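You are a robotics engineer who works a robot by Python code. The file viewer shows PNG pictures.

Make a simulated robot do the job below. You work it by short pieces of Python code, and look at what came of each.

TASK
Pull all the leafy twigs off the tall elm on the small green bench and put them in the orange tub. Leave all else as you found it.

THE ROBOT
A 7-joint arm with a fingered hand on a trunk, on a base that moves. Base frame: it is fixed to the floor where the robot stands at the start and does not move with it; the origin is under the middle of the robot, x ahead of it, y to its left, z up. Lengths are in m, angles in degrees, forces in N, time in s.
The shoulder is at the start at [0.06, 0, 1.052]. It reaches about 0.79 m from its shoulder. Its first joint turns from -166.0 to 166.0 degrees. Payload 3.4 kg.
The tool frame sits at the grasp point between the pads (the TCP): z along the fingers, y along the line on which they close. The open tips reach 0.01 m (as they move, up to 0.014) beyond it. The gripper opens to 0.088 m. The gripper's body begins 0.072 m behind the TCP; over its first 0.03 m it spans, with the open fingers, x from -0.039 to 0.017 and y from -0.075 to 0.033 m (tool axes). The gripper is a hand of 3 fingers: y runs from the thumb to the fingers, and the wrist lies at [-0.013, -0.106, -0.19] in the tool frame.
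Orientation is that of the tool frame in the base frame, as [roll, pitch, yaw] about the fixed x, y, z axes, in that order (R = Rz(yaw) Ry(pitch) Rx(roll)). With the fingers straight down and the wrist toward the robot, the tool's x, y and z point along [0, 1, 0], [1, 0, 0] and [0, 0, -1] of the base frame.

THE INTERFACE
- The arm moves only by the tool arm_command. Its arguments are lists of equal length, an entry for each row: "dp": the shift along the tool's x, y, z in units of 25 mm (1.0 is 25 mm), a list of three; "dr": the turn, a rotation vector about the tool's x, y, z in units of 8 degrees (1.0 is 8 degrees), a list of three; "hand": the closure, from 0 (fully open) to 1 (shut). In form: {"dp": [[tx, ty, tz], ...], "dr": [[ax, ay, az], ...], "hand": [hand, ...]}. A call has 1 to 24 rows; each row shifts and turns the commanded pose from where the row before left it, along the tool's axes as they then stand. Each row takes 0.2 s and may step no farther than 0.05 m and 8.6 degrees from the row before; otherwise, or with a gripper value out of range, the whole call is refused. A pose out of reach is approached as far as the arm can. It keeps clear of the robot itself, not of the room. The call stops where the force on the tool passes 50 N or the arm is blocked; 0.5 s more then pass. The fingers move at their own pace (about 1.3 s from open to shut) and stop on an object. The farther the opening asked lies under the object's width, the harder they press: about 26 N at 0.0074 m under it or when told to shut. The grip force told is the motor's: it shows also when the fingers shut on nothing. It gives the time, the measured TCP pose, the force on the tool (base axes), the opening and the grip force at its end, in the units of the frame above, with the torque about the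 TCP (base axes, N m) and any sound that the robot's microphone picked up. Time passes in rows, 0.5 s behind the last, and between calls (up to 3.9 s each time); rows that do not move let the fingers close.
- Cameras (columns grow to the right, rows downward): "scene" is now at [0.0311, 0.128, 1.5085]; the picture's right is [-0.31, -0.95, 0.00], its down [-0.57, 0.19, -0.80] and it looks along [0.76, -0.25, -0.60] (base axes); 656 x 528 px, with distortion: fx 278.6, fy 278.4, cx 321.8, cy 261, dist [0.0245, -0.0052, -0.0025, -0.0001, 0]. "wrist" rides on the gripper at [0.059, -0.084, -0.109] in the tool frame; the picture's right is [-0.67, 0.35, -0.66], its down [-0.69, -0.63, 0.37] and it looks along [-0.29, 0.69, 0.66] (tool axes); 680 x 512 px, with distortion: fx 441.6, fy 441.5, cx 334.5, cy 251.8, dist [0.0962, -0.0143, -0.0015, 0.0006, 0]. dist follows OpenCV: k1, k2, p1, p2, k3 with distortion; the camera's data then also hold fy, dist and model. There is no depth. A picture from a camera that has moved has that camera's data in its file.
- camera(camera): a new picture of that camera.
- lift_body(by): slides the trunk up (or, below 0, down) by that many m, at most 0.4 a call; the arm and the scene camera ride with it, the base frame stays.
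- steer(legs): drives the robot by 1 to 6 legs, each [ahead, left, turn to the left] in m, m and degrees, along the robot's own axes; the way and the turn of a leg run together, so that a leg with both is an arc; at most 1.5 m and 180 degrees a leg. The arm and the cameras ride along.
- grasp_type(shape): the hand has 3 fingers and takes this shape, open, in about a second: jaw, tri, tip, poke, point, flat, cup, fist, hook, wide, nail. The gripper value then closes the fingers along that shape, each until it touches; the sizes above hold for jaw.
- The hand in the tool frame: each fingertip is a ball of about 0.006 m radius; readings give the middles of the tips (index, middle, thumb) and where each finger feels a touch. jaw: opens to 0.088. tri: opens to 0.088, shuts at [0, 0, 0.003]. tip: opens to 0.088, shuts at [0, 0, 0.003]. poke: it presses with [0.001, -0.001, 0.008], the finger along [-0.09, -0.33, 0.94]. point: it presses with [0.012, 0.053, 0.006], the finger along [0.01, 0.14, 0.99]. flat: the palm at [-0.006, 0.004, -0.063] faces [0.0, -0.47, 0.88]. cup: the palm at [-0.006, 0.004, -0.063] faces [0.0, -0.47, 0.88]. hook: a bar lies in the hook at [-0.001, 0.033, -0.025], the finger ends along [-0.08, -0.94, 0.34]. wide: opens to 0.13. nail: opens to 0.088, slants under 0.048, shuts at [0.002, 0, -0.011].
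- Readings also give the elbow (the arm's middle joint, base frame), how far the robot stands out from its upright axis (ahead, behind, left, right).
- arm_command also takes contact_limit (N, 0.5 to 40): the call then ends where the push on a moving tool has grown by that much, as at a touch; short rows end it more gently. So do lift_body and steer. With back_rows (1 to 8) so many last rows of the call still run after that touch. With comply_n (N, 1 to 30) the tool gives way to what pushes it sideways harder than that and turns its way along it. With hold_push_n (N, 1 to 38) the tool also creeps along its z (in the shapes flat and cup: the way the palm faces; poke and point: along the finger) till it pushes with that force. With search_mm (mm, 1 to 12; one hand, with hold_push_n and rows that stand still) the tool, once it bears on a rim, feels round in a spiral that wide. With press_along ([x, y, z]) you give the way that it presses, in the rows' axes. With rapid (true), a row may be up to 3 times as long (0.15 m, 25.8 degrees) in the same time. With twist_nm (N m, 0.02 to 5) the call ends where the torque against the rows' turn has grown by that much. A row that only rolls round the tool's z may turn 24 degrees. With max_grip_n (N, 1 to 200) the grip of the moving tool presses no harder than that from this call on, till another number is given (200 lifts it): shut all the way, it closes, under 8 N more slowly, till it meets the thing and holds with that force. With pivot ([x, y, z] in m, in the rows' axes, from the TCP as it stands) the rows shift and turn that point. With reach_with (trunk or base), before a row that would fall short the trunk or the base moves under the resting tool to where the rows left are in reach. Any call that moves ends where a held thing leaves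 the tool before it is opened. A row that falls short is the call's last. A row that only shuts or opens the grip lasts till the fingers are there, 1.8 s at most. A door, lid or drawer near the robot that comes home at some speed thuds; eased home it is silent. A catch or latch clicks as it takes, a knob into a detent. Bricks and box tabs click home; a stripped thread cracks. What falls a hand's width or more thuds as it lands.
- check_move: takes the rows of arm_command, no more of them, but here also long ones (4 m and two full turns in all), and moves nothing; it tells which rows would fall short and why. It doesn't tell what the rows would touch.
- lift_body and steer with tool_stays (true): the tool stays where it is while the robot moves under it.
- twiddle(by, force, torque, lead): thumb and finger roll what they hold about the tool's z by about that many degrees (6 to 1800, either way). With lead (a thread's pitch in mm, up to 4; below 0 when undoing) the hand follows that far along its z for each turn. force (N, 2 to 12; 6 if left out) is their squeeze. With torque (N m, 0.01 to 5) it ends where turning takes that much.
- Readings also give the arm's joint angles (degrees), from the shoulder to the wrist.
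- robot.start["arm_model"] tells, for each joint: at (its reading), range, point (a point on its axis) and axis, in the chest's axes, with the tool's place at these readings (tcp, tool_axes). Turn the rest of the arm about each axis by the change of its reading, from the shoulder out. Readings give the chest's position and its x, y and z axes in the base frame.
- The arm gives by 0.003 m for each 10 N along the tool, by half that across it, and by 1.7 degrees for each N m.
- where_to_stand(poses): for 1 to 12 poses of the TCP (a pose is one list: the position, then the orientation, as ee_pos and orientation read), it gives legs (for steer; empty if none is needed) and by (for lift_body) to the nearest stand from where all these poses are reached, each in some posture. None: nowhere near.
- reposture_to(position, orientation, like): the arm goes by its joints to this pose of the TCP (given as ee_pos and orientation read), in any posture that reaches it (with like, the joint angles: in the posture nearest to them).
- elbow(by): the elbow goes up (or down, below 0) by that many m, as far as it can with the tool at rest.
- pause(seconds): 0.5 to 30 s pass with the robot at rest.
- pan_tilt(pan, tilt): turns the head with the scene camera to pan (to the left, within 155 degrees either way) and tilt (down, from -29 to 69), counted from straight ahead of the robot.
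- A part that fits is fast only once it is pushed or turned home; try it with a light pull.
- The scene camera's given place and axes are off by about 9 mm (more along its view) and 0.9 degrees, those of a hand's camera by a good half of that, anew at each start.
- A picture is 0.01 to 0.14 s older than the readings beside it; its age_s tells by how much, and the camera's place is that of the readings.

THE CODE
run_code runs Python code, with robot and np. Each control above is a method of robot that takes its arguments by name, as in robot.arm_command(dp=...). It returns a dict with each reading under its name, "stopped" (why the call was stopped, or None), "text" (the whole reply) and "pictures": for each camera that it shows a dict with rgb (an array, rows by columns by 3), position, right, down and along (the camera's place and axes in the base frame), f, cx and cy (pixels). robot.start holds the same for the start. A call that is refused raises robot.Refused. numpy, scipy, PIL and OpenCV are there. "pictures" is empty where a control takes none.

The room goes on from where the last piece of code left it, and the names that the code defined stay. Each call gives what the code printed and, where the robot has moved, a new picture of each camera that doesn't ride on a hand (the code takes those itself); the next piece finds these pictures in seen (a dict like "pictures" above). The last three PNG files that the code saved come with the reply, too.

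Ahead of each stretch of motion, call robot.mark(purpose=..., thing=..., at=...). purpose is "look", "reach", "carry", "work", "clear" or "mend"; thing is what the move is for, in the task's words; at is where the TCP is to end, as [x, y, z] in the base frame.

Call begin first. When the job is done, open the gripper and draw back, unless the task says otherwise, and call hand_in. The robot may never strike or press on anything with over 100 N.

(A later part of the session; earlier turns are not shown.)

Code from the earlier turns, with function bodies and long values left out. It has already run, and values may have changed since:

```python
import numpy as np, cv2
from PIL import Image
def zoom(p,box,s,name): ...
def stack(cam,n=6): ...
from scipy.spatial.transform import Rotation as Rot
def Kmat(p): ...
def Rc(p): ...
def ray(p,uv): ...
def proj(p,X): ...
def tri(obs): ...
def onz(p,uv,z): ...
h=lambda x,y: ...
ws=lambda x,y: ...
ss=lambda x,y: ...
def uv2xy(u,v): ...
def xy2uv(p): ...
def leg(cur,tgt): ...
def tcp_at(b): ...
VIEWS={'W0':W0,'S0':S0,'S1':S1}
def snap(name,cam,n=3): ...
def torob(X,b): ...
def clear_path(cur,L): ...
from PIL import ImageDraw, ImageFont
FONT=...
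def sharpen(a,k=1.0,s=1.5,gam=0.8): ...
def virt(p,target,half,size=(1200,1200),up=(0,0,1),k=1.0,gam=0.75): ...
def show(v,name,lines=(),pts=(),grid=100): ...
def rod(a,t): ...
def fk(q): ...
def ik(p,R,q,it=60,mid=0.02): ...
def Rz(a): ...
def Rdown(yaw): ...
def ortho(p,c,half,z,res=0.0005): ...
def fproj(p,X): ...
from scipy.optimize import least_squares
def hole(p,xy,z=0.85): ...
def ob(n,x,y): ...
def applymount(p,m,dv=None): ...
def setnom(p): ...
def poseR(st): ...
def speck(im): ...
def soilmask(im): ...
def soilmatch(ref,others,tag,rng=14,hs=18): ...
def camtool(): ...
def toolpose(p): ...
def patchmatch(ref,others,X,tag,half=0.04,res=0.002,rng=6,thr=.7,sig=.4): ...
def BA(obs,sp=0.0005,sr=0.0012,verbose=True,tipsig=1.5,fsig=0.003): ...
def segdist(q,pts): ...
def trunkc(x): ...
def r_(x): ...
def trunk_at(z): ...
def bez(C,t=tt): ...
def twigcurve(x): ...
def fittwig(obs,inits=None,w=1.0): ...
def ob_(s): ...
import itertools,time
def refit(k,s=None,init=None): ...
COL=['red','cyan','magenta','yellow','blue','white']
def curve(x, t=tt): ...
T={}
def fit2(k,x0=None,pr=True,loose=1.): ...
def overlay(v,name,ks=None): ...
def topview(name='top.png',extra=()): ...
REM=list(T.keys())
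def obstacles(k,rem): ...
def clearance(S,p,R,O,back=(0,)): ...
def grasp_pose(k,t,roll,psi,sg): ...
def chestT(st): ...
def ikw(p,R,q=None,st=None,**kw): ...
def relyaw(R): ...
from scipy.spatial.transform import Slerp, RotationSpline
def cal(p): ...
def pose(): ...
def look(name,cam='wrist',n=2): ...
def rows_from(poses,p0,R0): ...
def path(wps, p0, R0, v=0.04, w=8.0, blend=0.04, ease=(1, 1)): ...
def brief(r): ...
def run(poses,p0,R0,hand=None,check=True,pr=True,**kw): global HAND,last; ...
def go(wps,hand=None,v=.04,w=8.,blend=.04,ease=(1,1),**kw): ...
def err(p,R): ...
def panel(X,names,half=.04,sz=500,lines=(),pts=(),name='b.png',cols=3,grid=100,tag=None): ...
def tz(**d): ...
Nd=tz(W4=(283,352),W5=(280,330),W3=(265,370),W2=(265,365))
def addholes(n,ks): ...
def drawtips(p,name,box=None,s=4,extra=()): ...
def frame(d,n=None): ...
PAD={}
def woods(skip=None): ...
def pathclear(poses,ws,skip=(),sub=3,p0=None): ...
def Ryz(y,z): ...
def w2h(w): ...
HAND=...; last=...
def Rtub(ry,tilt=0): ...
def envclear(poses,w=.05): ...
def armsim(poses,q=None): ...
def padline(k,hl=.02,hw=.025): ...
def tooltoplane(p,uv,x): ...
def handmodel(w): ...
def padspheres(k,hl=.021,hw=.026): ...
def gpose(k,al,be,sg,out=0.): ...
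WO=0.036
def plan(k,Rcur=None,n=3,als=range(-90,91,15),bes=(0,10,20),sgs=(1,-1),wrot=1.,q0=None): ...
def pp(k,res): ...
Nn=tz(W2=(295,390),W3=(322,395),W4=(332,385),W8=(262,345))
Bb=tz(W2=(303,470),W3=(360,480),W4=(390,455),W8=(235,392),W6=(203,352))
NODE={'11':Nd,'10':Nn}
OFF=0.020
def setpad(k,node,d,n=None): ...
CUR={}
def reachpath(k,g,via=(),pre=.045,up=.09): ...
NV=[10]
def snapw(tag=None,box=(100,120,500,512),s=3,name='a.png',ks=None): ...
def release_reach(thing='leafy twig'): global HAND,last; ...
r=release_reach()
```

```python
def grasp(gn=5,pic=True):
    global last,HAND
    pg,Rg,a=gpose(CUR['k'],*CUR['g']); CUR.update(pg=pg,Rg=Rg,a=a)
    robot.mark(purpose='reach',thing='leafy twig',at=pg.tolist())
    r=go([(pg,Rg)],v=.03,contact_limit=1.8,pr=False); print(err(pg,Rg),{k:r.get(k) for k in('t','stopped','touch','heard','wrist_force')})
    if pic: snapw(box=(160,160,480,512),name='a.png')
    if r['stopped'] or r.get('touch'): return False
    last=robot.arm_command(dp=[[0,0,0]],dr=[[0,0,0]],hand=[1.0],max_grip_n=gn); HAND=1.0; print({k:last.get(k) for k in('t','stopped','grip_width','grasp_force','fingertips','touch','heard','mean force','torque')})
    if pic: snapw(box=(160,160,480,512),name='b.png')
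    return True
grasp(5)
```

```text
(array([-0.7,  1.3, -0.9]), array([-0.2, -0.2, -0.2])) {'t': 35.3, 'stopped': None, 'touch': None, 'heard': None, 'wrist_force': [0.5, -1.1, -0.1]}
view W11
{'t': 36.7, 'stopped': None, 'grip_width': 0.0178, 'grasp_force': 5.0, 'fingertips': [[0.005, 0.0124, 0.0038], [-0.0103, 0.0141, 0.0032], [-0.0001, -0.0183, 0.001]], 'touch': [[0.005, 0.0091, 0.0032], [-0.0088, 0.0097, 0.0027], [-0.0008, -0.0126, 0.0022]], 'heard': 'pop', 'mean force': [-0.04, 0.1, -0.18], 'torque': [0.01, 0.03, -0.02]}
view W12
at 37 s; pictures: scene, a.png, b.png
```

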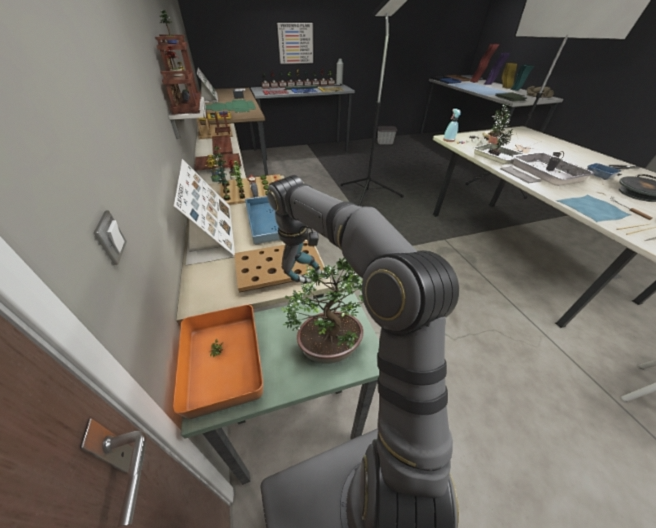

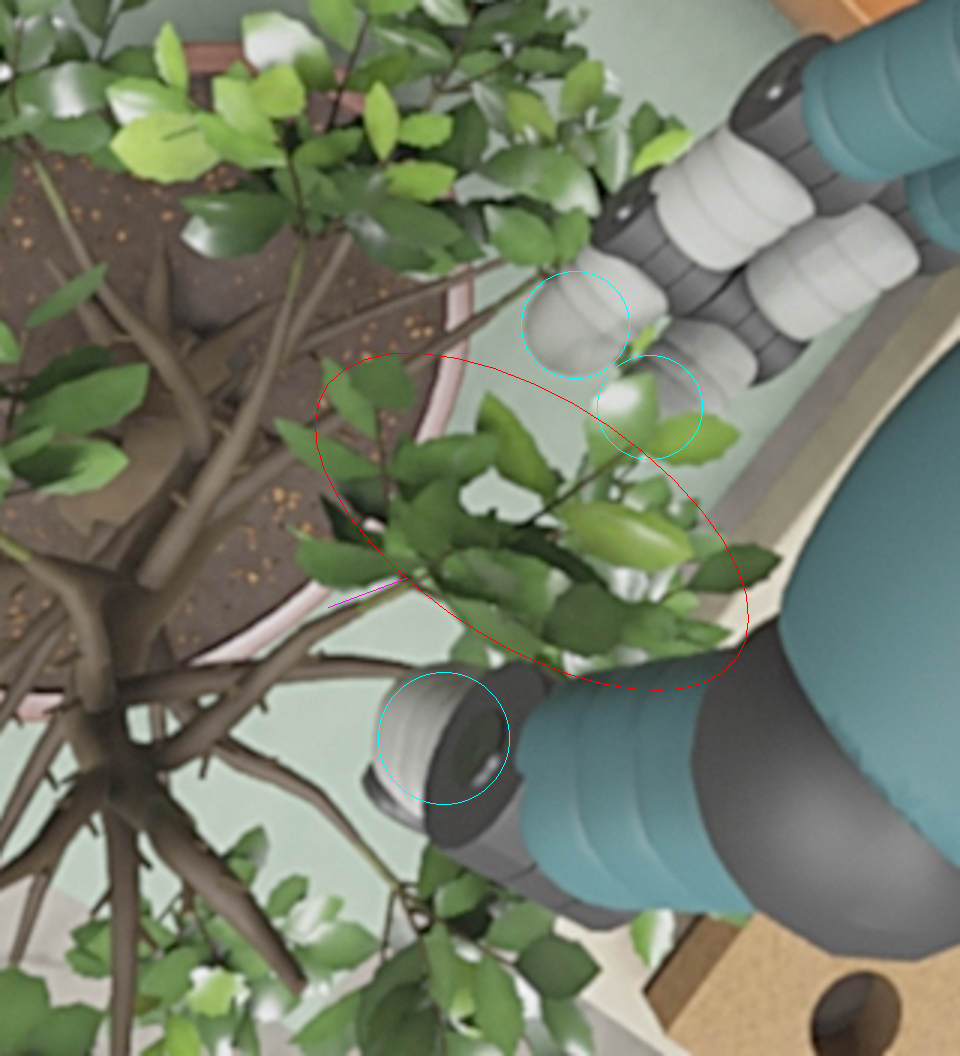

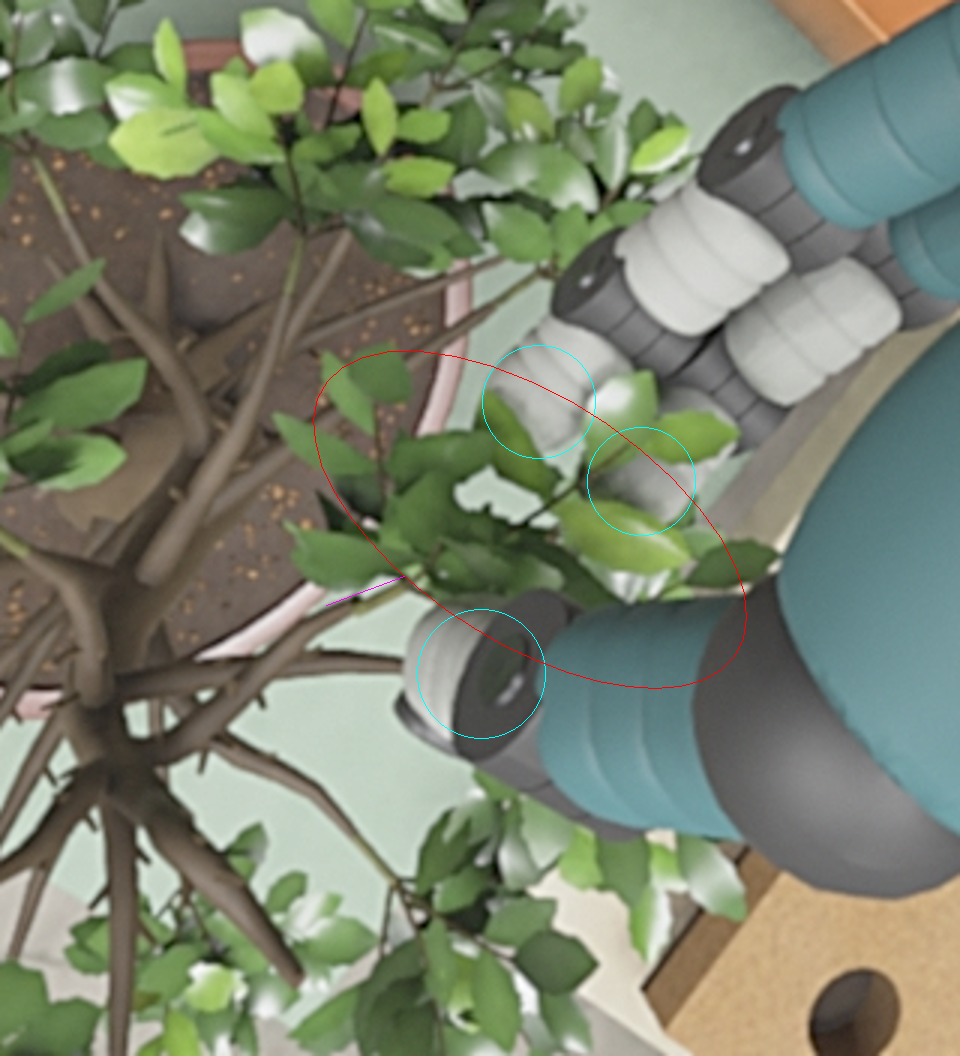

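```python
REM.remove('10')
def guessnode(k):
    if k in NODE: return NODE[k]
    return PAD[k][0]-PAD[k][1][:,0]*.014
def handmask(p,X):
    tp,tR=toolpose(p); S=handmodel(p['state']['grip_width']); S=S[:-3]; C=S[:,:3]@tR.T+tp; o=p['position']; d=X-o; L=np.linalg.norm(d); d/=L
    t=(C-o)@d; return bool(((np.linalg.norm(C-o-t[:,None]*d,axis=1)<S[:,3]*.95)&(t>.03)&(t<L)).any())
def bestviews(k,n=6,exclude=()):
    X=guessnode(k); c=[]
    for nm,p in VIEWS.items():
        if nm[0]!='W' or nm in exclude: continue
        uv=fproj(p,X)[0]; D=np.linalg.norm(X-p['position'])
        if (X-p['position'])@p['along']<.03 or not(12<uv[0]<668 and 12<uv[1]<500) or handmask(p,X): continue
        d=(X-p['position'])/D; occ=0
        for j in T:
            if j!=k and GONE.get(j,1e9)>int(nm[1:]):
                w=PAD[j][0]-p['position']; t=w@d
                if 0<t<D-.01 and np.linalg.norm(w-t*d)<.022: occ+=1
        c.append((D*(1+1.5*occ),nm,d))
    out=[]
    while c and len(out)<n:
        c.sort(key=lambda a:a[0]*(1+2.5*max([np.exp(-(np.degrees(np.arccos(np.clip(a[2]@o[2],-1,1)))/14)**2) for o in out] or [0]))); out.append(c.pop(0))
    return [o[1] for o in out]
GONE={'11':8,'10':13}
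ZK={}
def nodepanel(ks,name,n=4,sz=440,half=.033):
    rows=[]
    for k in ks:
        X=guessnode(k); ims=[]; ZK[k]={}
        for nm in bestviews(k,n):
            v=virt(VIEWS[nm],X,half,size=(sz,sz),k=1.2,gam=.65); v['R']=Rc(v); ZK[k][nm]=v
            im=show(v,None,[],[('',X,'red'),('',X-PAD[k][1][:,0]*.02,'cyan'),('',X+PAD[k][1][:,0]*OFF,'magenta')],grid=100); ImageDraw.Draw(im).text((sz-80,sz-22),k+' '+nm,fill='white',font=FONT); ims.append(np.array(im))
        while len(ims)<n: ims.append(np.zeros((sz,sz,3),'uint8'))
        rows.append(np.hstack(ims))
    Image.fromarray(np.vstack(rows)).save(name)
nodepanel(['13','8','21'],'a.png'); nodepanel(['9','14','15'],'b.png'); nodepanel(['7','6','20'],'c.png')
```

```text
at 37 s; pictures: a.png, b.png, c.png
```

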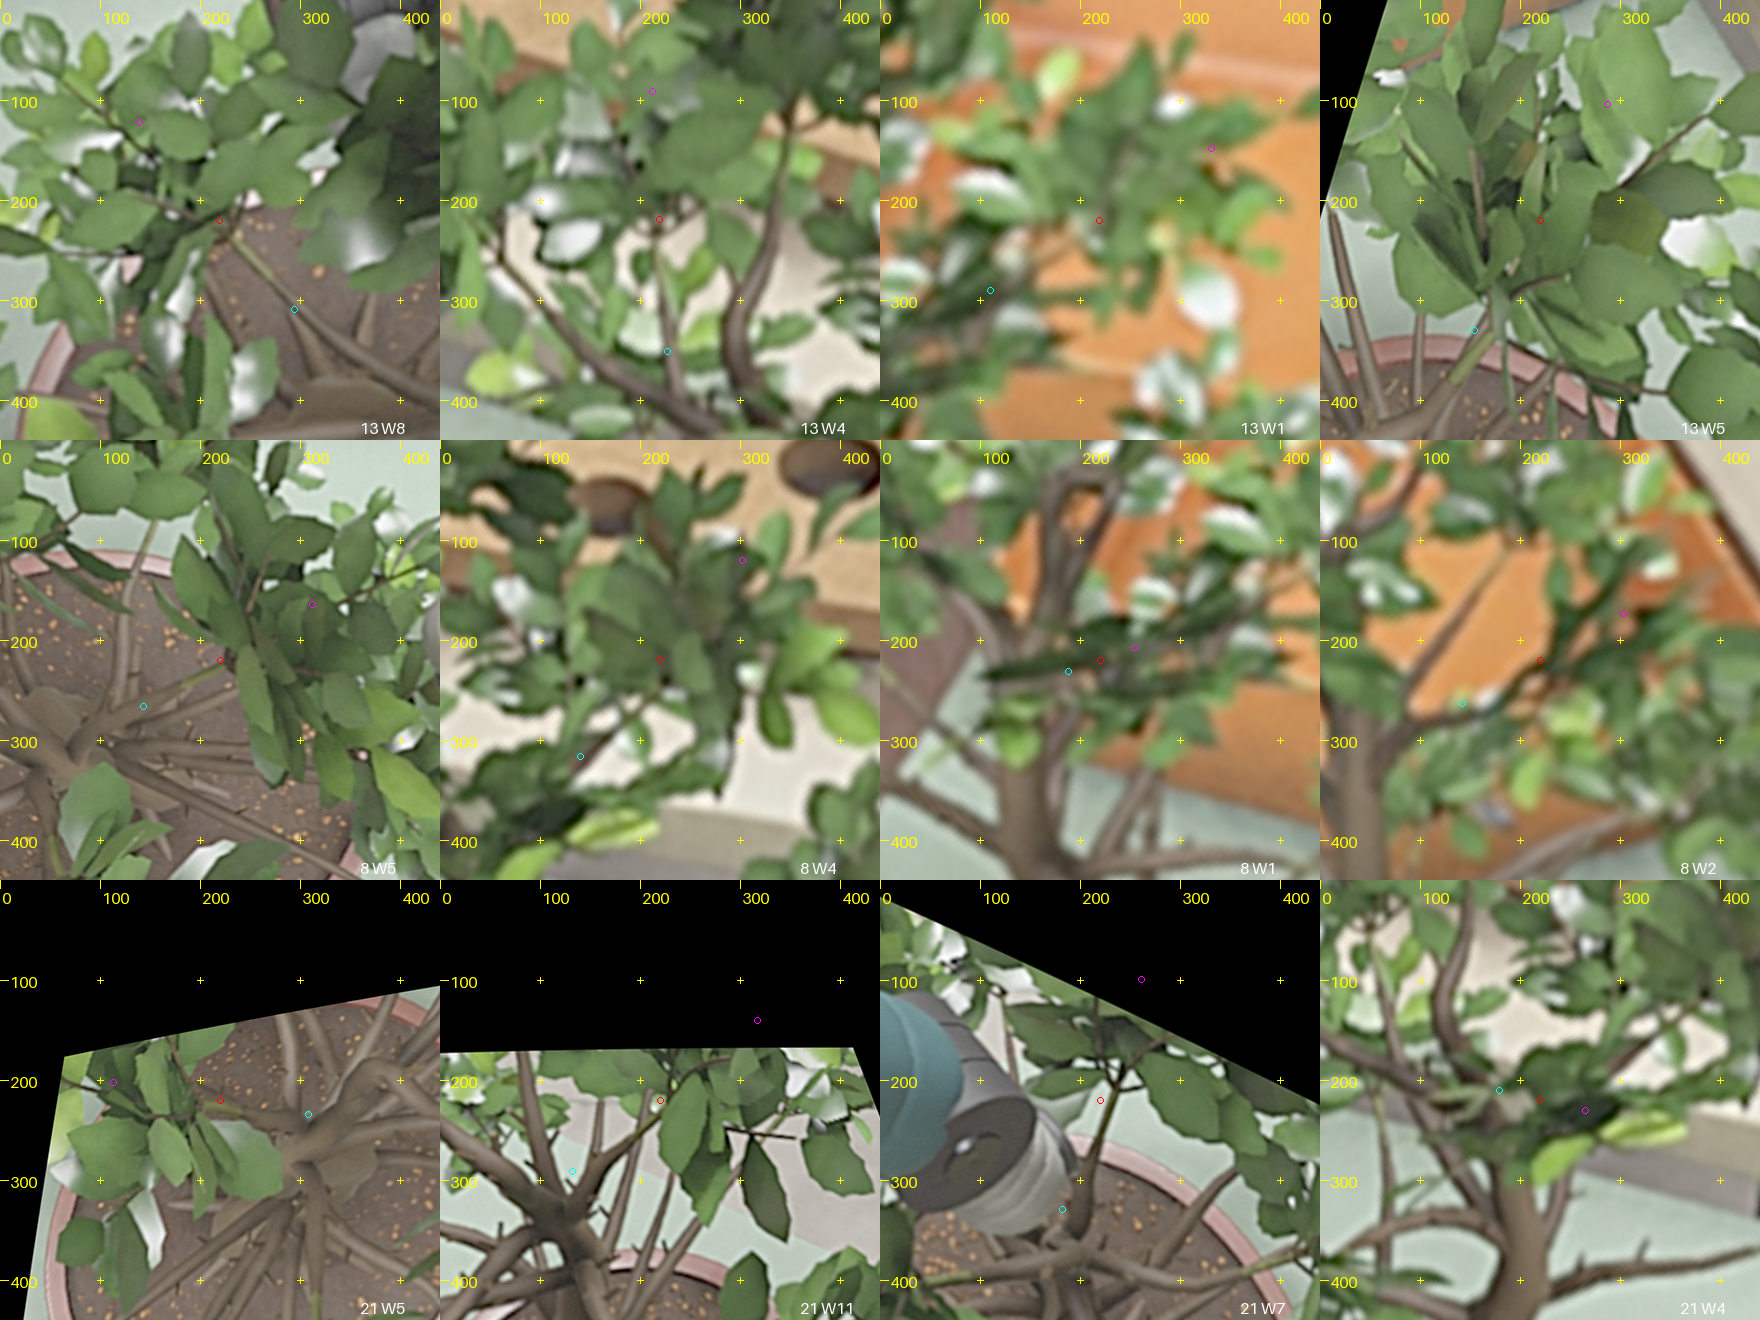

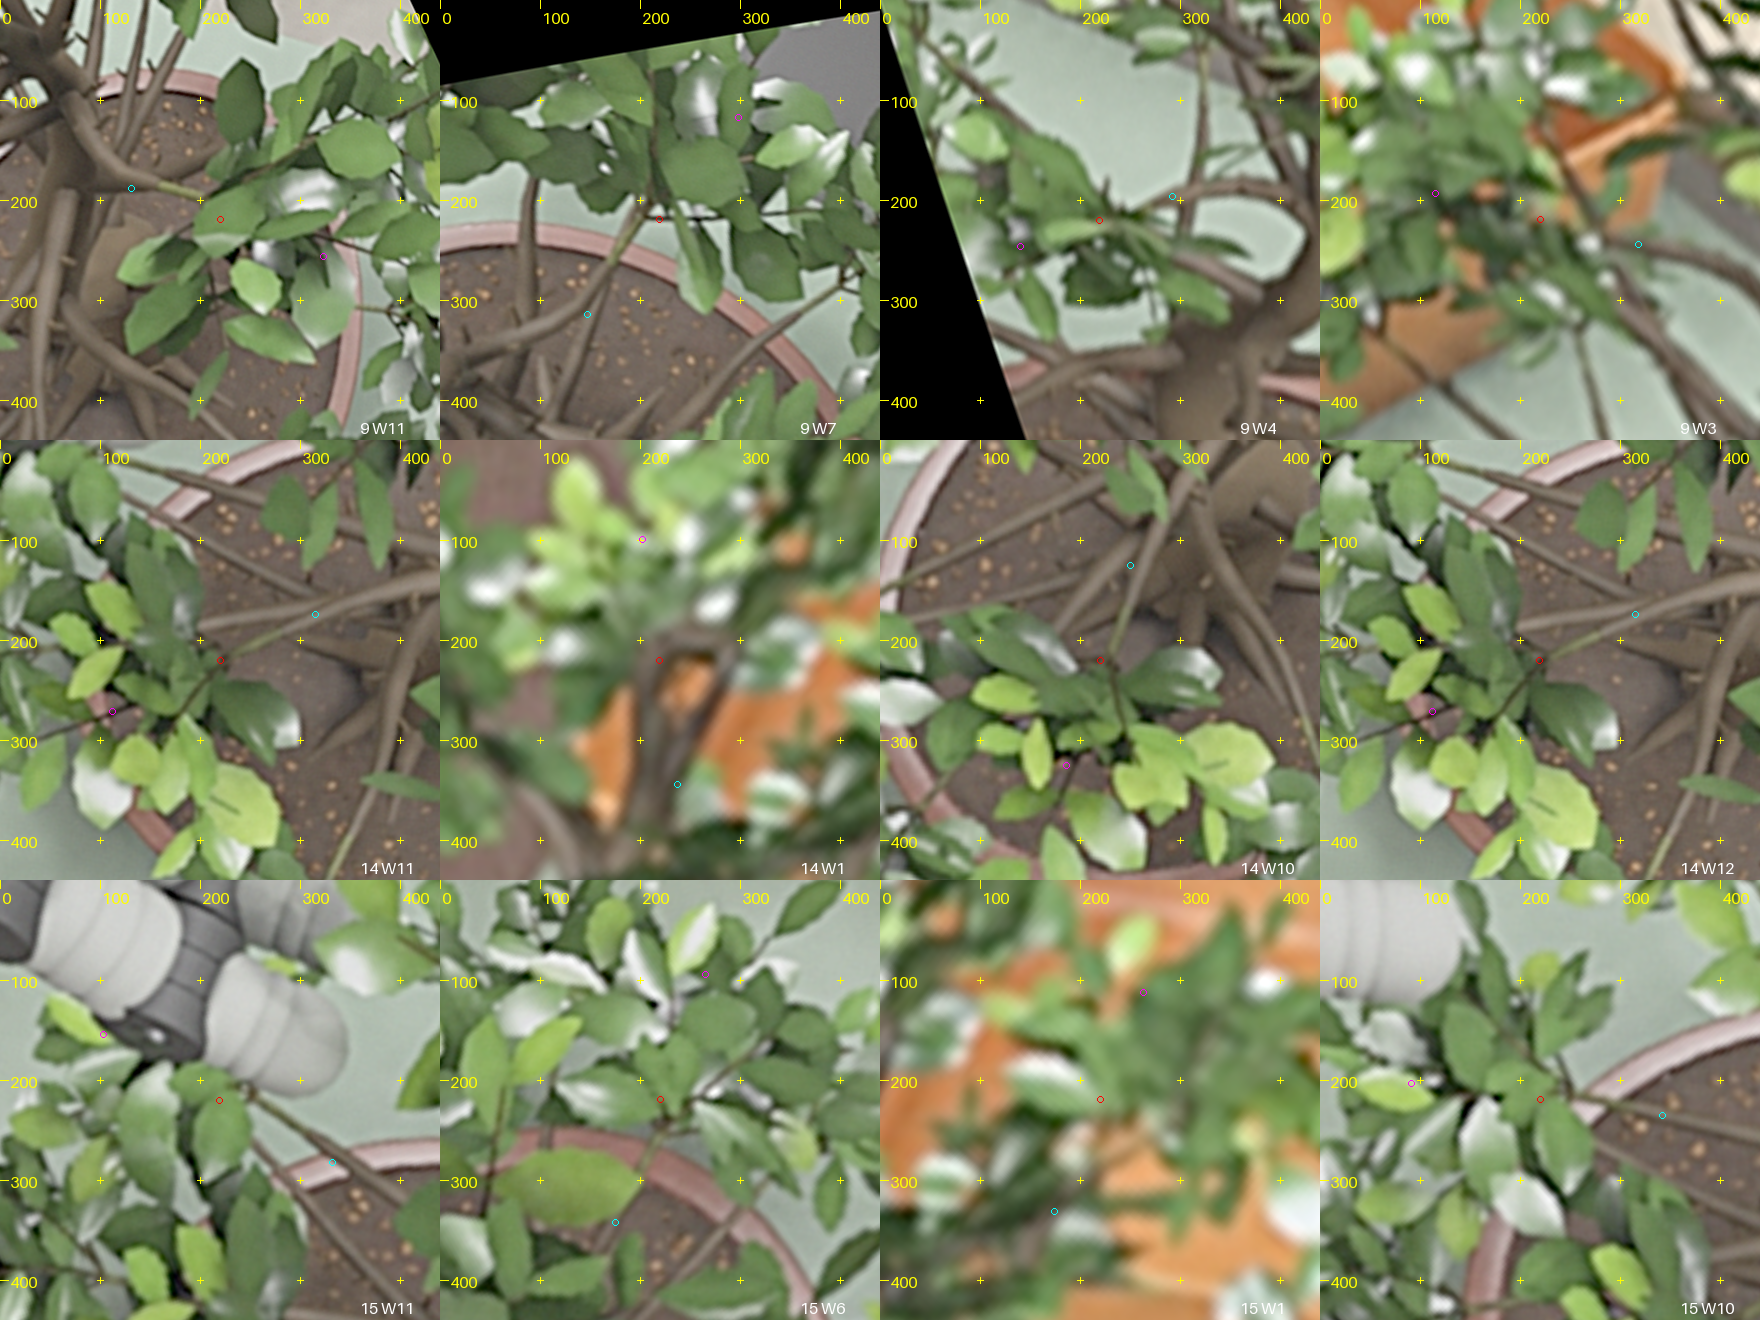

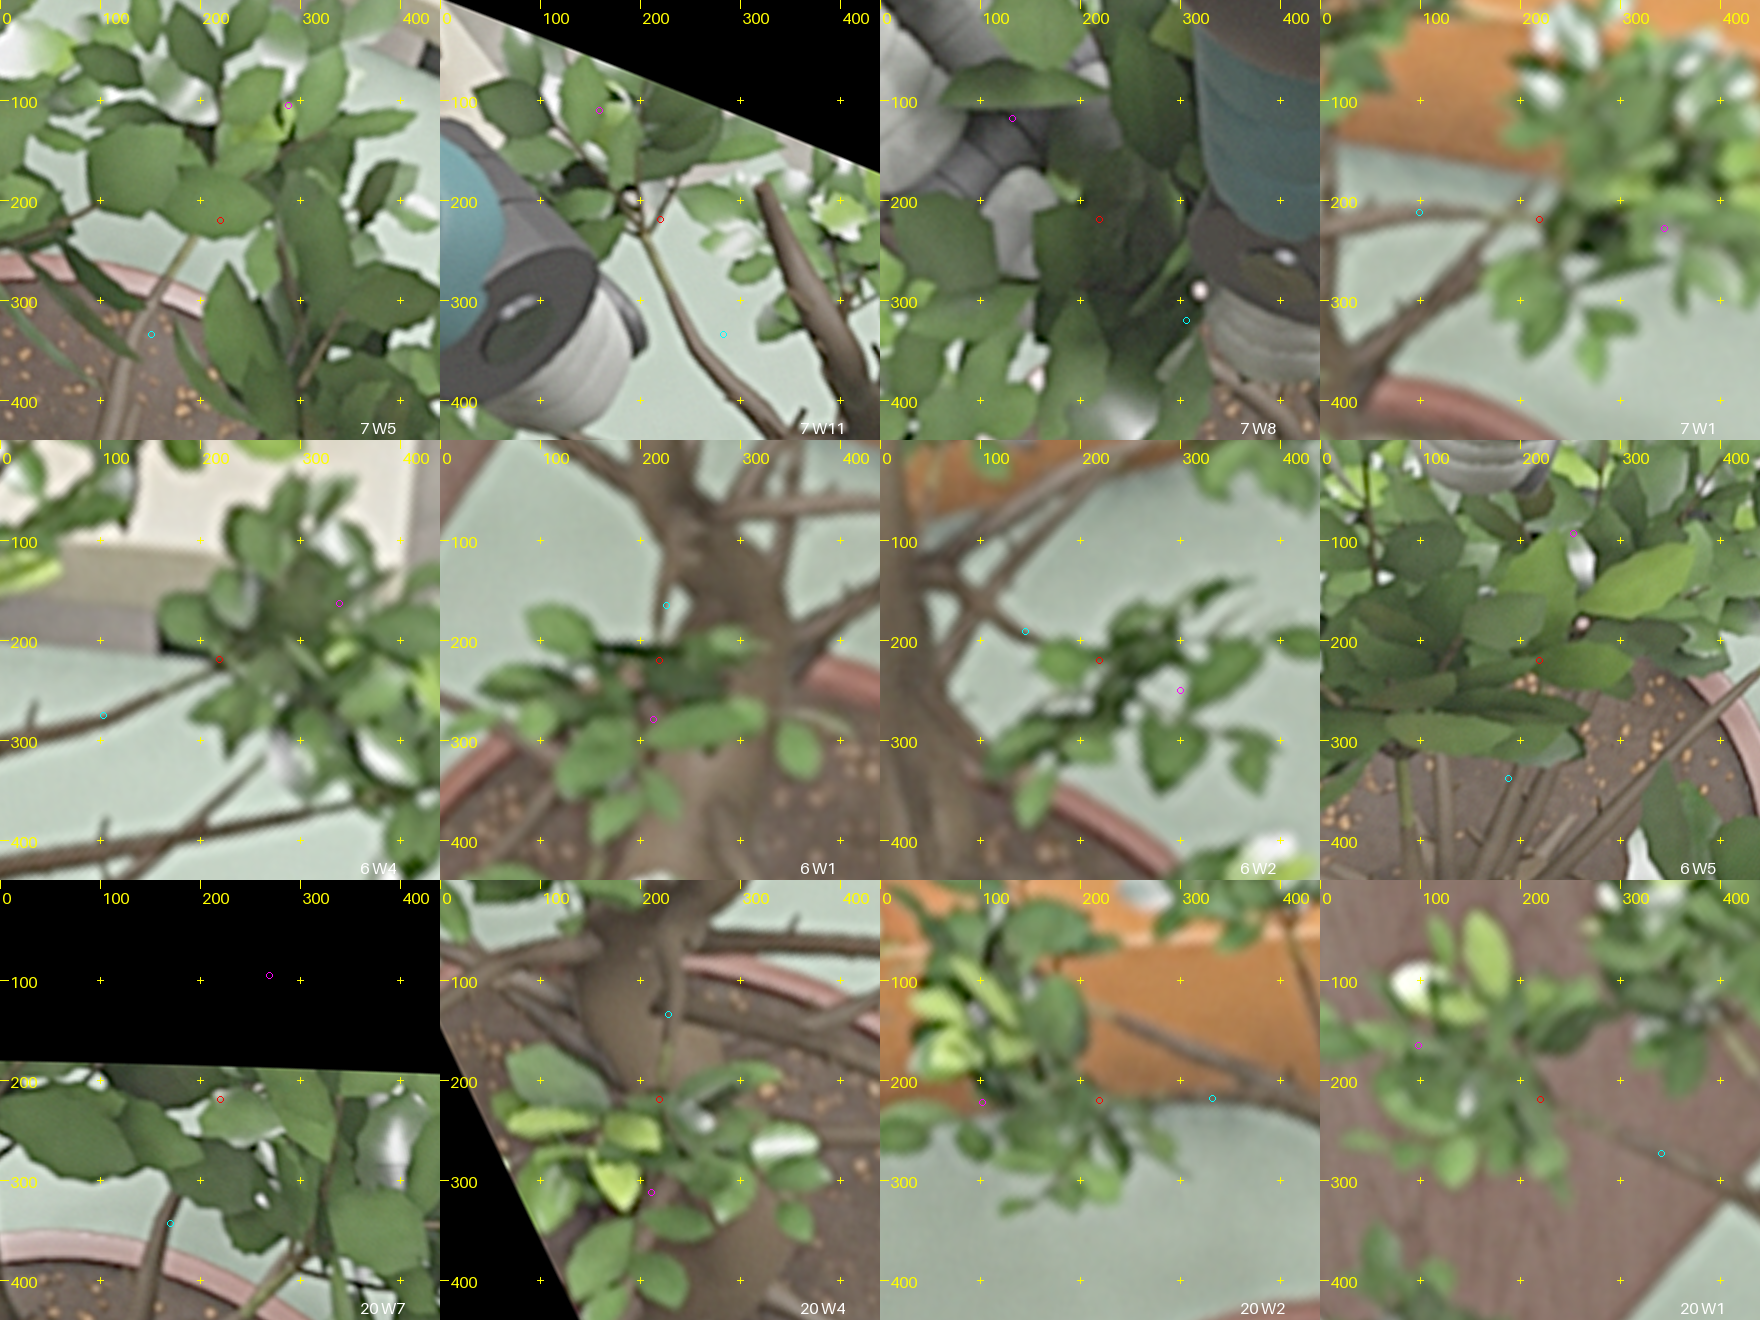

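```python
NOBS={}
def fixnode(k,node,stalk,pr=True):
    if k not in NOBS: NOBS[k]=dict(X0=guessnode(k).copy(),d0=PAD[k][1][:,0].copy(),n=[],s=[])
    o=NOBS[k]; o['n']+=[(ZK[k][n],np.array(q,float)) for n,q in node.items()]; o['s']+=[(ZK[k][n],np.array(q,float)) for n,q in stalk.items()]
    def sg(v,X): D=np.linalg.norm(X-v['position']); return v['f']/D*(0.0006+D*.002)
    def r(x):
        X=x[:3]; d=x[3:]/np.linalg.norm(x[3:]); Ln=X-np.outer([0,.04],d)
        return np.concatenate([(X-o['X0'])/.004,(x[3:]-o['d0'])/.18]+[(fproj(v,X)[0]-q)/sg(v,X) for v,q in o['n']]+[segdist(fproj(v,Ln),q[None])[0]/sg(v,X) for v,q in o['s']])
    s_=least_squares(r,np.r_[o['X0'],o['d0']],x_scale=[.001]*3+[.05]*3); old=PAD[k][0].copy(); setpad(k,s_.x[:3],s_.x[3:]); d=PAD[k][1][:,0]
    if pr: print(k,'cost %.1f'%s_.cost,'node',NODE[k],'dn',np.round((NODE[k]-o['X0'])*1e3,1),'dc',np.round((PAD[k][0]-old)@PAD[k][1]*1e3,1),'az %.0f el %.0f'%(np.degrees(np.arctan2(d[1],d[0]))%360,np.degrees(np.arcsin(d[2]))),'sd',np.round(np.sqrt(np.diag(np.linalg.inv(s_.jac.T@s_.jac)))[:3]*1e3,1))
fixnode('13',dict(W8=(225,234),W4=(214,226)),dict(W8=(300,312),W4=(228,330)))
fixnode('8',dict(W5=(232,218),W4=(228,243),W2=(222,232)),dict(W5=(150,262),W4=(160,303),W2=(165,272)))
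fixnode('21',dict(W5=(178,222),W11=(230,213),W7=(237,207)),dict(W5=(260,237),W11=(165,270),W7=(207,295)))
fixnode('9',dict(W11=(208,198),W7=(203,210)),dict(W11=(140,180),W7=(160,285),W4=(290,195)))
fixnode('14',dict(W11=(222,220),W10=(230,220)),dict(W11=(310,172),W10=(262,130)))
fixnode('15',dict(W11=(247,213),W6=(222,247),W10=(250,218)),dict(W11=(340,275),W6=(178,335),W10=(345,230)))
fixnode('7',dict(W11=(200,232),W1=(215,212)),dict(W11=(250,340),W5=(142,320),W1=(110,212)))
fixnode('6',dict(W4=(225,222)),dict(W4=(110,277),W1=(222,165),W2=(145,195)))
fixnode('20',dict(W4=(222,215),W1=(222,225)),dict(W4=(230,135),W1=(340,275),W2=(330,218)))
for k in REM:
    if k not in NODE: setpad(k,guessnode(k),PAD[k][1][:,0]); NODE.pop(k); PAD[k][0]=PAD[k][0]-PAD[k][1][:,0]*0
def guessnode(k): return NODE[k] if k in NODE else PAD[k][0]-PAD[k][1][:,0]*OFF
def padspheres(k,hl=.021,hw=.026):
    c,Fr=PAD[k]; g=[(0,0,.012)]+[(.38*hl*np.cos(a),.42*hw*np.sin(a),.011) for a in np.arange(0,6.28,.785)]+[(.7*hl*np.cos(a),.75*hw*np.sin(a),.007) for a in np.arange(0,6.28,.393)]; g=np.array(g)
    return np.c_[c+g[:,:2]@Fr[:,:2].T,g[:,2]]
WO=0.042
S7=look('S7','scene'); X=onz(S7,(216,348),.772); print(xy2uv(X)); INTUB=[xy2uv(X)]
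p0,R0_=pose()
for k in('13','8','14','15'): pp(k,plan(k,R0_,n=2,wrot=.3))
```

```text
13 cost 0.2 node [ 0.7228 -0.203   1.041 ] dn [1.8 1.1 0.6] dc [4.7 1.8 1.4] az 239 el 31 sd [0.9 0.9 2.1]
8 cost 1.9 node [ 0.706  -0.1381  1.0633] dn [-1.   0.9 -2.8] dc [ 4.9 -1.1 -3. ] az 155 el 45 sd [0.7 0.8 1.4]
21 cost 10.4 node [ 0.7464 -0.1329  1.0687] dn [ 1.2  3.7 -0.7] dc [ 8.4 -0.  -3.6] az 71 el 41 sd [0.5 0.6 1.4]
9 cost 1.7 node [ 0.7782 -0.1522  1.0462] dn [-2.3  1.1  3. ] dc [6.4 2.2 4.7] az 16 el 38 sd [0.7 0.8 2.2]
14 cost 1.7 node [ 0.7896 -0.2013  1.0171] dn [0.4 0.8 2.2] dc [6.9 0.9 1.2] az 328 el 25 sd [0.9 0.7 3.7]
15 cost 2.0 node [ 0.7652 -0.2365  0.9954] dn [-2.7  3.   1.2] dc [ 2.8 -2.4  1.8] az 289 el 18 sd [0.7 0.7 2.3]
7 cost 1.4 node [ 0.6872 -0.1758  1.0103] dn [ 1.5 -2.6 -1.2] dc [5.2 2.6 0.7] az 200 el 21 sd [1.  0.9 1.4]
6 cost 0.0 node [ 0.6984 -0.1161  1.0099] dn [-0.1  0.7 -0. ] dc [ 6.5 -0.4 -0.3] az 138 el 25 sd [1.8 1.6 2.6]
20 cost 0.1 node [ 0.7819 -0.1159  1.0112] dn [-0.7 -0.2 -0.2] dc [5.3 0.4 0. ] az 46 el 20 sd [1.1 1.1 1.6]
[0.1129 0.5171]
13 c -8.1 al 30 be 10 sg 1 clear 0.025 yaw 36 flange 25 rot 35 [ -3.  38.   6.  66. -25.  77. -40.]
13 c -7.5 al 45 be 0 sg 1 clear 0.021 yaw 29 flange 41 rot 38 [-10.  37.   4.  73. -40.  75. -38.]
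 8 c -8.0 al -15 be 0 sg 1 clear 0.022 yaw -56 flange 22 rot 148 [30. 31.  6. 69. 10. 79. 40.]
 8 c -7.9 al 0 be 10 sg 1 clear 0.022 yaw -56 flange 6 rot 138 [22. 32.  5. 66. -4. 80. 39.]
14 c -8.7 al 0 be 0 sg 1 clear 0.018 yaw 117 flange 36 rot 42 [-10.  13.   9. 111. -36.  58. -78.]
14 c -8.5 al -15 be 0 sg 1 clear 0.016 yaw 117 flange 38 rot 34 [-14.  23.   5.  98. -31.  72. -72.]
15 c -8.2 al 0 be 0 sg 1 clear 0.018 yaw 78 flange 43 rot 32 [-17.  48.   3.  65. -31.  88. -52.]
15 c -8.2 al 0 be 10 sg 1 clear 0.016 yaw 78 flange 33 rot 22 [-13.  42.   5.  70. -25.  81. -55.]
at 37 s; pictures: none, as the robot has not moved
```

```python
from scipy.spatial.distance import cdist
def allobs(skip=()):
    a=np.linspace(0,2*np.pi,60); pot=np.c_[np.array([uv2xy(*(xy2uv([0.7345,-0.156])+[.083*np.cos(t),.101*np.sin(t)])) for t in a]),np.full(60,.822),np.full(60,.008)]
    return np.vstack([woods(),pot]+[padspheres(j) for j in REM if j not in skip])
def dense(ps,p0,R0,sub=2):
    out=[];pr=(p0,R0)
    for p,R in ps:
        rv=Rot.from_matrix(pr[1].T@R).as_rotvec()
        for s_ in np.linspace(0,1,sub+1)[1:]: out.append((pr[0]*(1-s_)+p*s_,pr[1]@Rot.from_rotvec(rv*s_).as_matrix()))
        pr=(p,R)
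    return out
def clearprofile(ps,S,O): return np.array([(cdist(S[:,:3]@R.T+p,O[:,:3])-S[:,3:4]-O[None,:,3]).min() for p,R in ps])
SH=lambda: np.array(last['chest position'])+.06*np.array(last['chest axes'][0])
def okq(q,e): return e<1e-3 and .55<q[3]<2.45 and abs(q[5])<1.9 and abs(q[6])<2.8
def pickdrop(R1,R2,nshow=1):
    sl=Slerp([0,1],Rot.from_matrix([R1,R2])); c=[]; I=np.array(INTUB)
    # turn the long way if the short way would cross the wrist's end stop
    y1,y2=relyaw(R1),relyaw(R2)
    if abs(y1-y2)>180:
        sl=lambda s_:Rot.from_matrix(Rz(s_*(y2-y1))@Slerp([0,1],Rot.from_matrix([R1,Rz(y1-y2)@R2]))(s_).as_matrix())
    for s_ in(0,.25,.5,.75,1):
        Rs=sl(s_).as_matrix()
        for u_ in(.07,.12,.165,.21,.255):
            for v_ in(.445,.48,.515,.55):
                p=np.r_[uv2xy(u_,v_),.80]; D=np.linalg.norm(I-[u_,v_],axis=1); crowd=np.exp(-(D/.04)**2).sum(); p[2]+=min(.022,.018*crowd)
                rad=p-SH(); rad[2]=0; rad/=np.linalg.norm(rad); ax=np.cross(rad,[0,0,1])
                fl=Rs@np.array([.013,.106,.19])/.218; t0=np.degrees(np.arctan2(fl@rad,-fl[2])); side=np.degrees(np.arcsin(fl@ax))
                for ft in(max(t0,0),15,30,45):
                    for keep in(1,.5,0):
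                        R=rod(ax,np.radians(ft-t0))@Rs; f2=R@np.array([.013,.106,.19])/.218; a2=np.cross(f2,ax); R=rod(a2/np.linalg.norm(a2),-np.radians(side*(1-keep)))@R
                        if -R[2,2]<.6: continue
                        wr=p-R@np.array([.013,.106,.19])
                        if np.linalg.norm(wr-SH())>.545 or xy2uv(wr)[1]>.52: continue
                        r1,r2=[np.degrees(Rot.from_matrix(A.T@R).magnitude()) for A in(R1,R2)]
                        c.append((4*crowd+(r1**2+r2**2)/70**2+(r1+r2)/120+u_*3,p,R,(u_,v_,s_,ft,round(r1),round(r2))))
    c.sort(key=lambda a:a[0])
    for co,p,R,info in c[:150]:
        ev=envclear([(p,R),(p+[0,0,.04],R)],WO)
        if ev['wall']<22 or ev['rim']<16 or ev['floor']<15: continue
        if all(okq(*ikw(p+[0,0,dz],R,np.radians([-25,50,-10,70,0,50,-np.clip(relyaw(R),-150,150)*.8]),it=40,mid=.01)) for dz in(0,.12)): print('drop',info,'yaw %.0f'%relyaw(R),'cost %.1f'%co); return p,R
def vias():
    yield []
    for z in(1.0,1.05,1.1,1.14,1.18):
        for xy in[(.75,-.30),(.80,-.30),(.86,-.27),(.90,-.20),(.84,-.18),(.78,-.20),(.72,-.22),(.74,-.15),(.68,-.17),(.66,-.25),(.80,-.12),(.88,-.11),(.72,-.10),(.66,-.11)]:
            yield [(np.array([*xy,z]),None,.08)]
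    for z in(.98,1.04,1.09,1.13,1.16):
        for a,b_ in[((.80,-.04),(.90,-.20)),((.85,-.08),(.89,-.22)),((.72,-.08),(.81,-.22)),((.67,-.08),(.78,-.22)),((.64,-.13),(.72,-.26)),((.62,-.14),(.68,-.28)),((.76,-.03),(.85,-.18))]:
            yield [(np.array([*a,z]),None,.08),(np.array([*b_,z]),None,.08)]
def midrot(R0,R1):
    y1,y2=relyaw(R0),relyaw(R1)
    if abs(y1-y2)>170: return Rz(.5*(y2-y1))@Slerp([0,1],Rot.from_matrix([R0,Rz(y1-y2)@R1]))(.5).as_matrix()
def bestpath(head,tail,p0,R0,S,O,need,rev=False,near=None):
    c=[]
    for vi in vias():
        vi=vi[::-1] if rev else vi; wps=head+vi+tail; P=np.array([p0]+[w[0] for w in wps]); c.append((np.linalg.norm(np.diff(P,axis=0),axis=1).sum()+.01*len(vi),wps))
    c.sort(key=lambda a:a[0]); best=None
    for L,wps in c:
        ps=path(wps,p0,R0,v=.042,w=8.2); dd=dense(ps,p0,R0); cp=clearprofile(dd,S,O)
        dist=np.array([np.linalg.norm(p-near) for p,R in dd]); nd=np.interp(dist,[.045,.11],[need[0],need[1]]); m=(cp-nd).min()
        if m>=0:
            ar=armsim(ps)
            if ar['ikerr']<2e-3 and ar['arm_tree']>10 and ar['j4'][0]>22: print('rows',len(ps),'L %.2f'%L,'via',[np.round(w[0],2).tolist() for w in wps[len(head):len(wps)-len(tail)]],'clear %.0f'%(cp.min()*1e3),envclear(ps,WO),ar); return ps
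        if best is None or m>best: best=m
    print('no path',best)
def plancarry(nk,ng,pull=.03):
    k=CUR['k']; p0,R0_=pose(); pg2,R2,a2=gpose(nk,*ng) if nk else (None,R0_,None)
    pt,Rt=pickdrop(R0_,R2); d=PAD[k][1][:,0]
    S=np.vstack([handmodel(.02),[[0,0,0,.018],[.014,0,-.003,.012],[-.014,0,-.003,.012]]]); O=allobs((k,)); c0=clearprofile([(p0,R0_)],S,O)[0]
    ps=bestpath([(p0+d*pull,R0_,.02)],[(pt+[0,0,.13],Rt,.08),(pt,Rt)],p0,R0_,S,O,(min(c0-.002,.008),.028),near=p0)
    CUR.update(cps=ps,cp0=p0,cR0=R0_,pt=pt,Rt=Rt); return ps
def carry():
    k=CUR['k']; robot.mark(purpose='carry',thing='leafy twig to the orange tub',at=CUR['pt'].tolist())
    r=run(CUR['cps'],CUR['cp0'],CUR['cR0'],pr=False)
    if r is None: return False
    print({j:r.get(j) for j in('t','stopped','grip_width','grasp_force','touch','heard','wrist_force','joint angles')},err(CUR['pt'],CUR['Rt']))
    if k in REM: REM.remove(k)
    GONE[k]=NV[0]
    ok=r['stopped'] is None and r['grip_width']>.006 and r.get('touch') is not None
    if ok: INTUB.append(xy2uv(CUR['pt']))
    return ok
def reachpath(k,g,pre=.047):
    pg,Rg,a=gpose(k,*g); p0,R0_=pose(); S=handmodel(WO); O=allobs(); c0=clearprofile([(pg+a*pre,Rg)],S,O)[0]
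    ps=bestpath([(p0+[0,0,.09],None,.05)],[(pg+a*(pre+.035),Rg,.035),(pg+a*pre,Rg)],p0,R0_,S,O,(min(c0-.002,.012),.028),rev=True,near=pg)
    CUR.update(k=k,g=g,pg=pg,Rg=Rg,a=a,ps=ps,p0=p0,R0=R0_); return ps
t0=time.time(); ps=plancarry('13',(30,10,1)); print(time.time()-t0, CUR['pt'])
```

```text
drop (0.165, 0.445, 0.5, 0, 19, 24) yaw 60 cost 1.1
rows 12 L 0.44 via [[0.8, -0.3, 1.05]] clear 24 {'wall': 89, 'rim': 29, 'floor': 16} {'arm_tree': 82, 'arm_wall': 29, 'ikerr': np.float64(0.0), 'j4': (66, 76), 'j6': (48, 84)}
1.4393959045410156 [ 0.8418 -0.4185  0.8001]
at 37 s; pictures: none, as the robot has not moved
```

```python
def cycle(nk,ng):
    ok=carry()
    if not ok: print('CARRY PROBLEM'); snapw(); return
    if reachpath(nk,ng) is None: return
    r=release_reach()
    if r: snapw()
cycle('13',(30,10,1))
```

```text
{'t': 39.7, 'stopped': None, 'grip_width': 0.0169, 'grasp_force': 4.8, 'touch': [[0.0047, 0.0076, 0.0025], [-0.0092, 0.0092, 0.0024], [-0.0001, -0.013, 0.0024]], 'heard': None, 'wrist_force': [0.1, 0.6, -0.2], 'joint angles': [-10.4, 67.0, 26.7, 66.0, -40.3, 48.0, -18.7]} (array([ 0.7, -0.9,  1.8]), array([ 0.4, -0. ,  0.1]))
rows 12 L 0.39 via [] clear 25 {'wall': 78, 'rim': 28, 'floor': 28} {'arm_tree': 89, 'arm_wall': 18, 'ikerr': np.float64(0.0002), 'j4': (35, 66), 'j6': (50, 96)}
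{'t': 41.2, 'grip_width': 0.0409, 'touch': None, 'heard': None, 'stopped': None}
{'t': 44.1, 'ee_pos': [0.7185, -0.2608, 1.0741], 'orientation': [-128.2, 15.0, -4.5], 'wrist_force': [0.1, -0.5, 0.3], 'torque': [-0.01, -0.03, 0.01], 'grip_width': 0.0415, 'grasp_force': 0.1, 'fingertips': [[0.0053, 0.0265, 0.0032], [-0.0087, 0.0265, 0.0032], [0.0, -0.0275, 0.0026]], 'joint angles': [1.0, 46.8, 23.3, 49.3, -37.5, 89.4, -35.5], 'elbow': [0.9721, -0.1279, 1.256], "joints allow a turn about the tool's z of": [130.0, -10.0]}
(array([-1.5, -1.8,  0.7]), array([-0.2,  0.2, -0.1]))
view W13
at 44 s; pictures: scene, a.png
```

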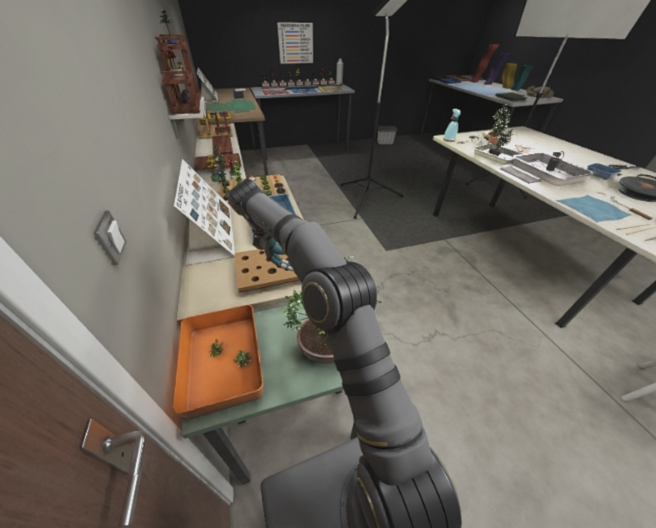

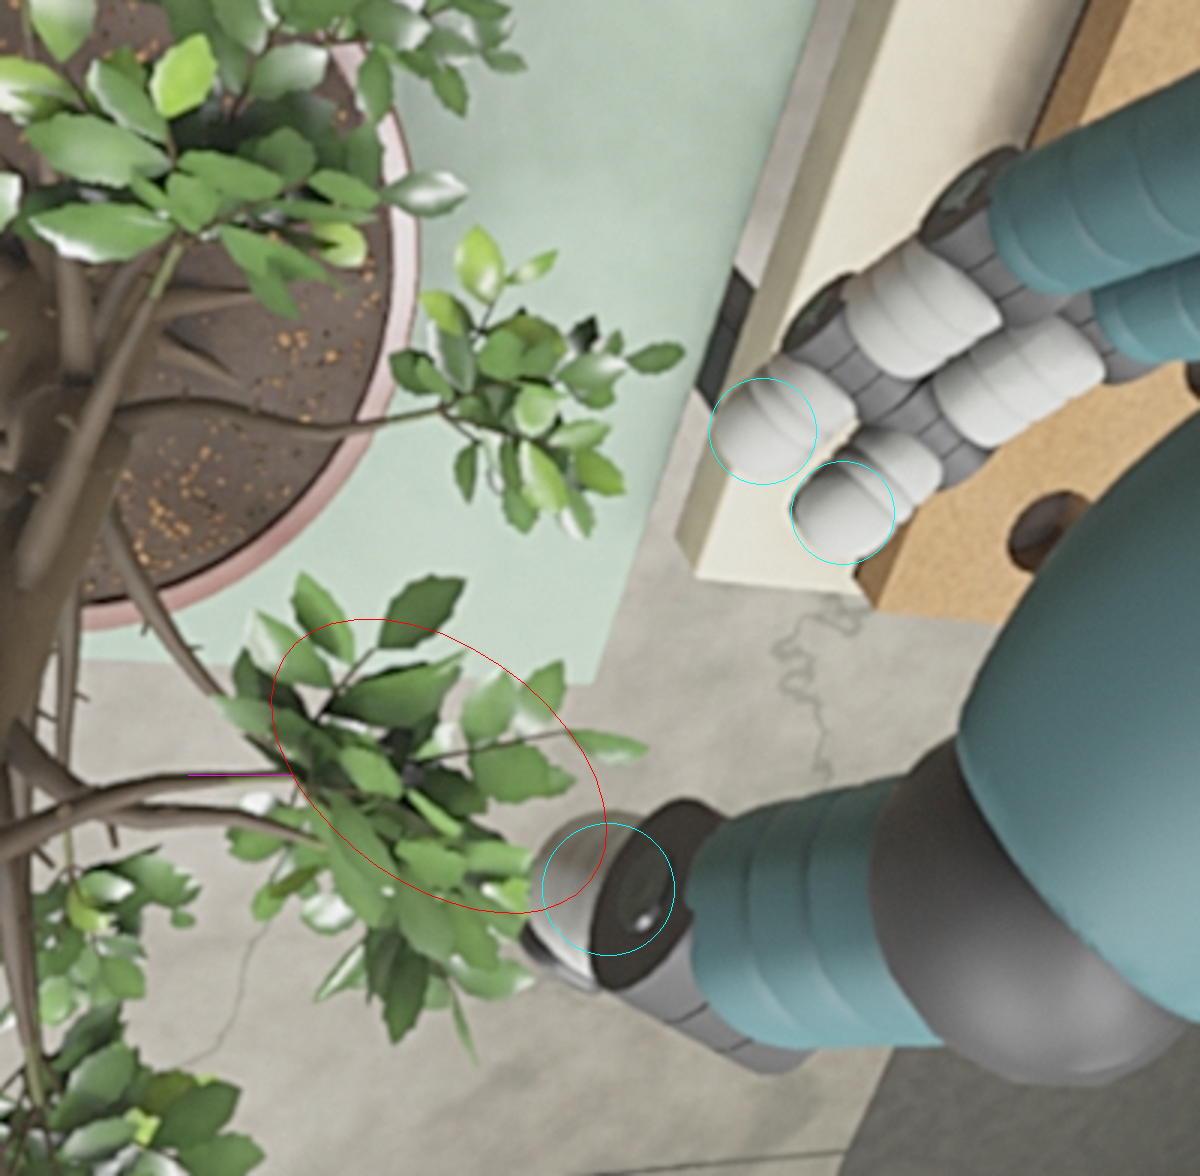

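```python
grasp(5)
def overall(p,name,s=2):
    im=Image.fromarray(sharpen(p['rgb'],.8,gam=.75).astype('uint8')).resize((680*s,512*s) if p['cam']=='wrist' else (656*s,528*s),Image.BICUBIC); d=ImageDraw.Draw(im)
    for i,k in enumerate(REM):
        if (PAD[k][0]-p['position'])@p['along']<.04: continue
        q=(fproj(p,padline(k))+.5)*s; d.line([tuple(a) for a in q],fill=COL[i%6]); d.text(tuple((fproj(p,PAD[k][0])[0])*s),k,fill=COL[i%6],font=FONT)
    im.save(name)
overall(VIEWS['W13'],'c.png')
```

```text
(array([ 0.8,  0.7, -0.6]), array([ 0.2, -0.1,  0. ])) {'t': 46.6, 'stopped': None, 'touch': None, 'heard': None, 'wrist_force': [0.5, -0.6, -0.1]}
view W14
{'t': 48.5, 'stopped': None, 'grip_width': 0.0139, 'grasp_force': 5.3, 'fingertips': [[0.0045, 0.0121, 0.0047], [-0.0089, 0.0137, 0.0043], [0.0009, -0.0156, 0.0031]], 'touch': [[0.0048, 0.0091, 0.0026], [-0.0089, 0.0082, 0.0025], [0.0004, -0.0104, 0.0021]], 'heard': None, 'mean force': [-0.21, -0.24, 0.0], 'torque': [-0.04, 0.0, 0.01]}
view W15
at 48 s; pictures: scene, a.png, b.png, c.png
```

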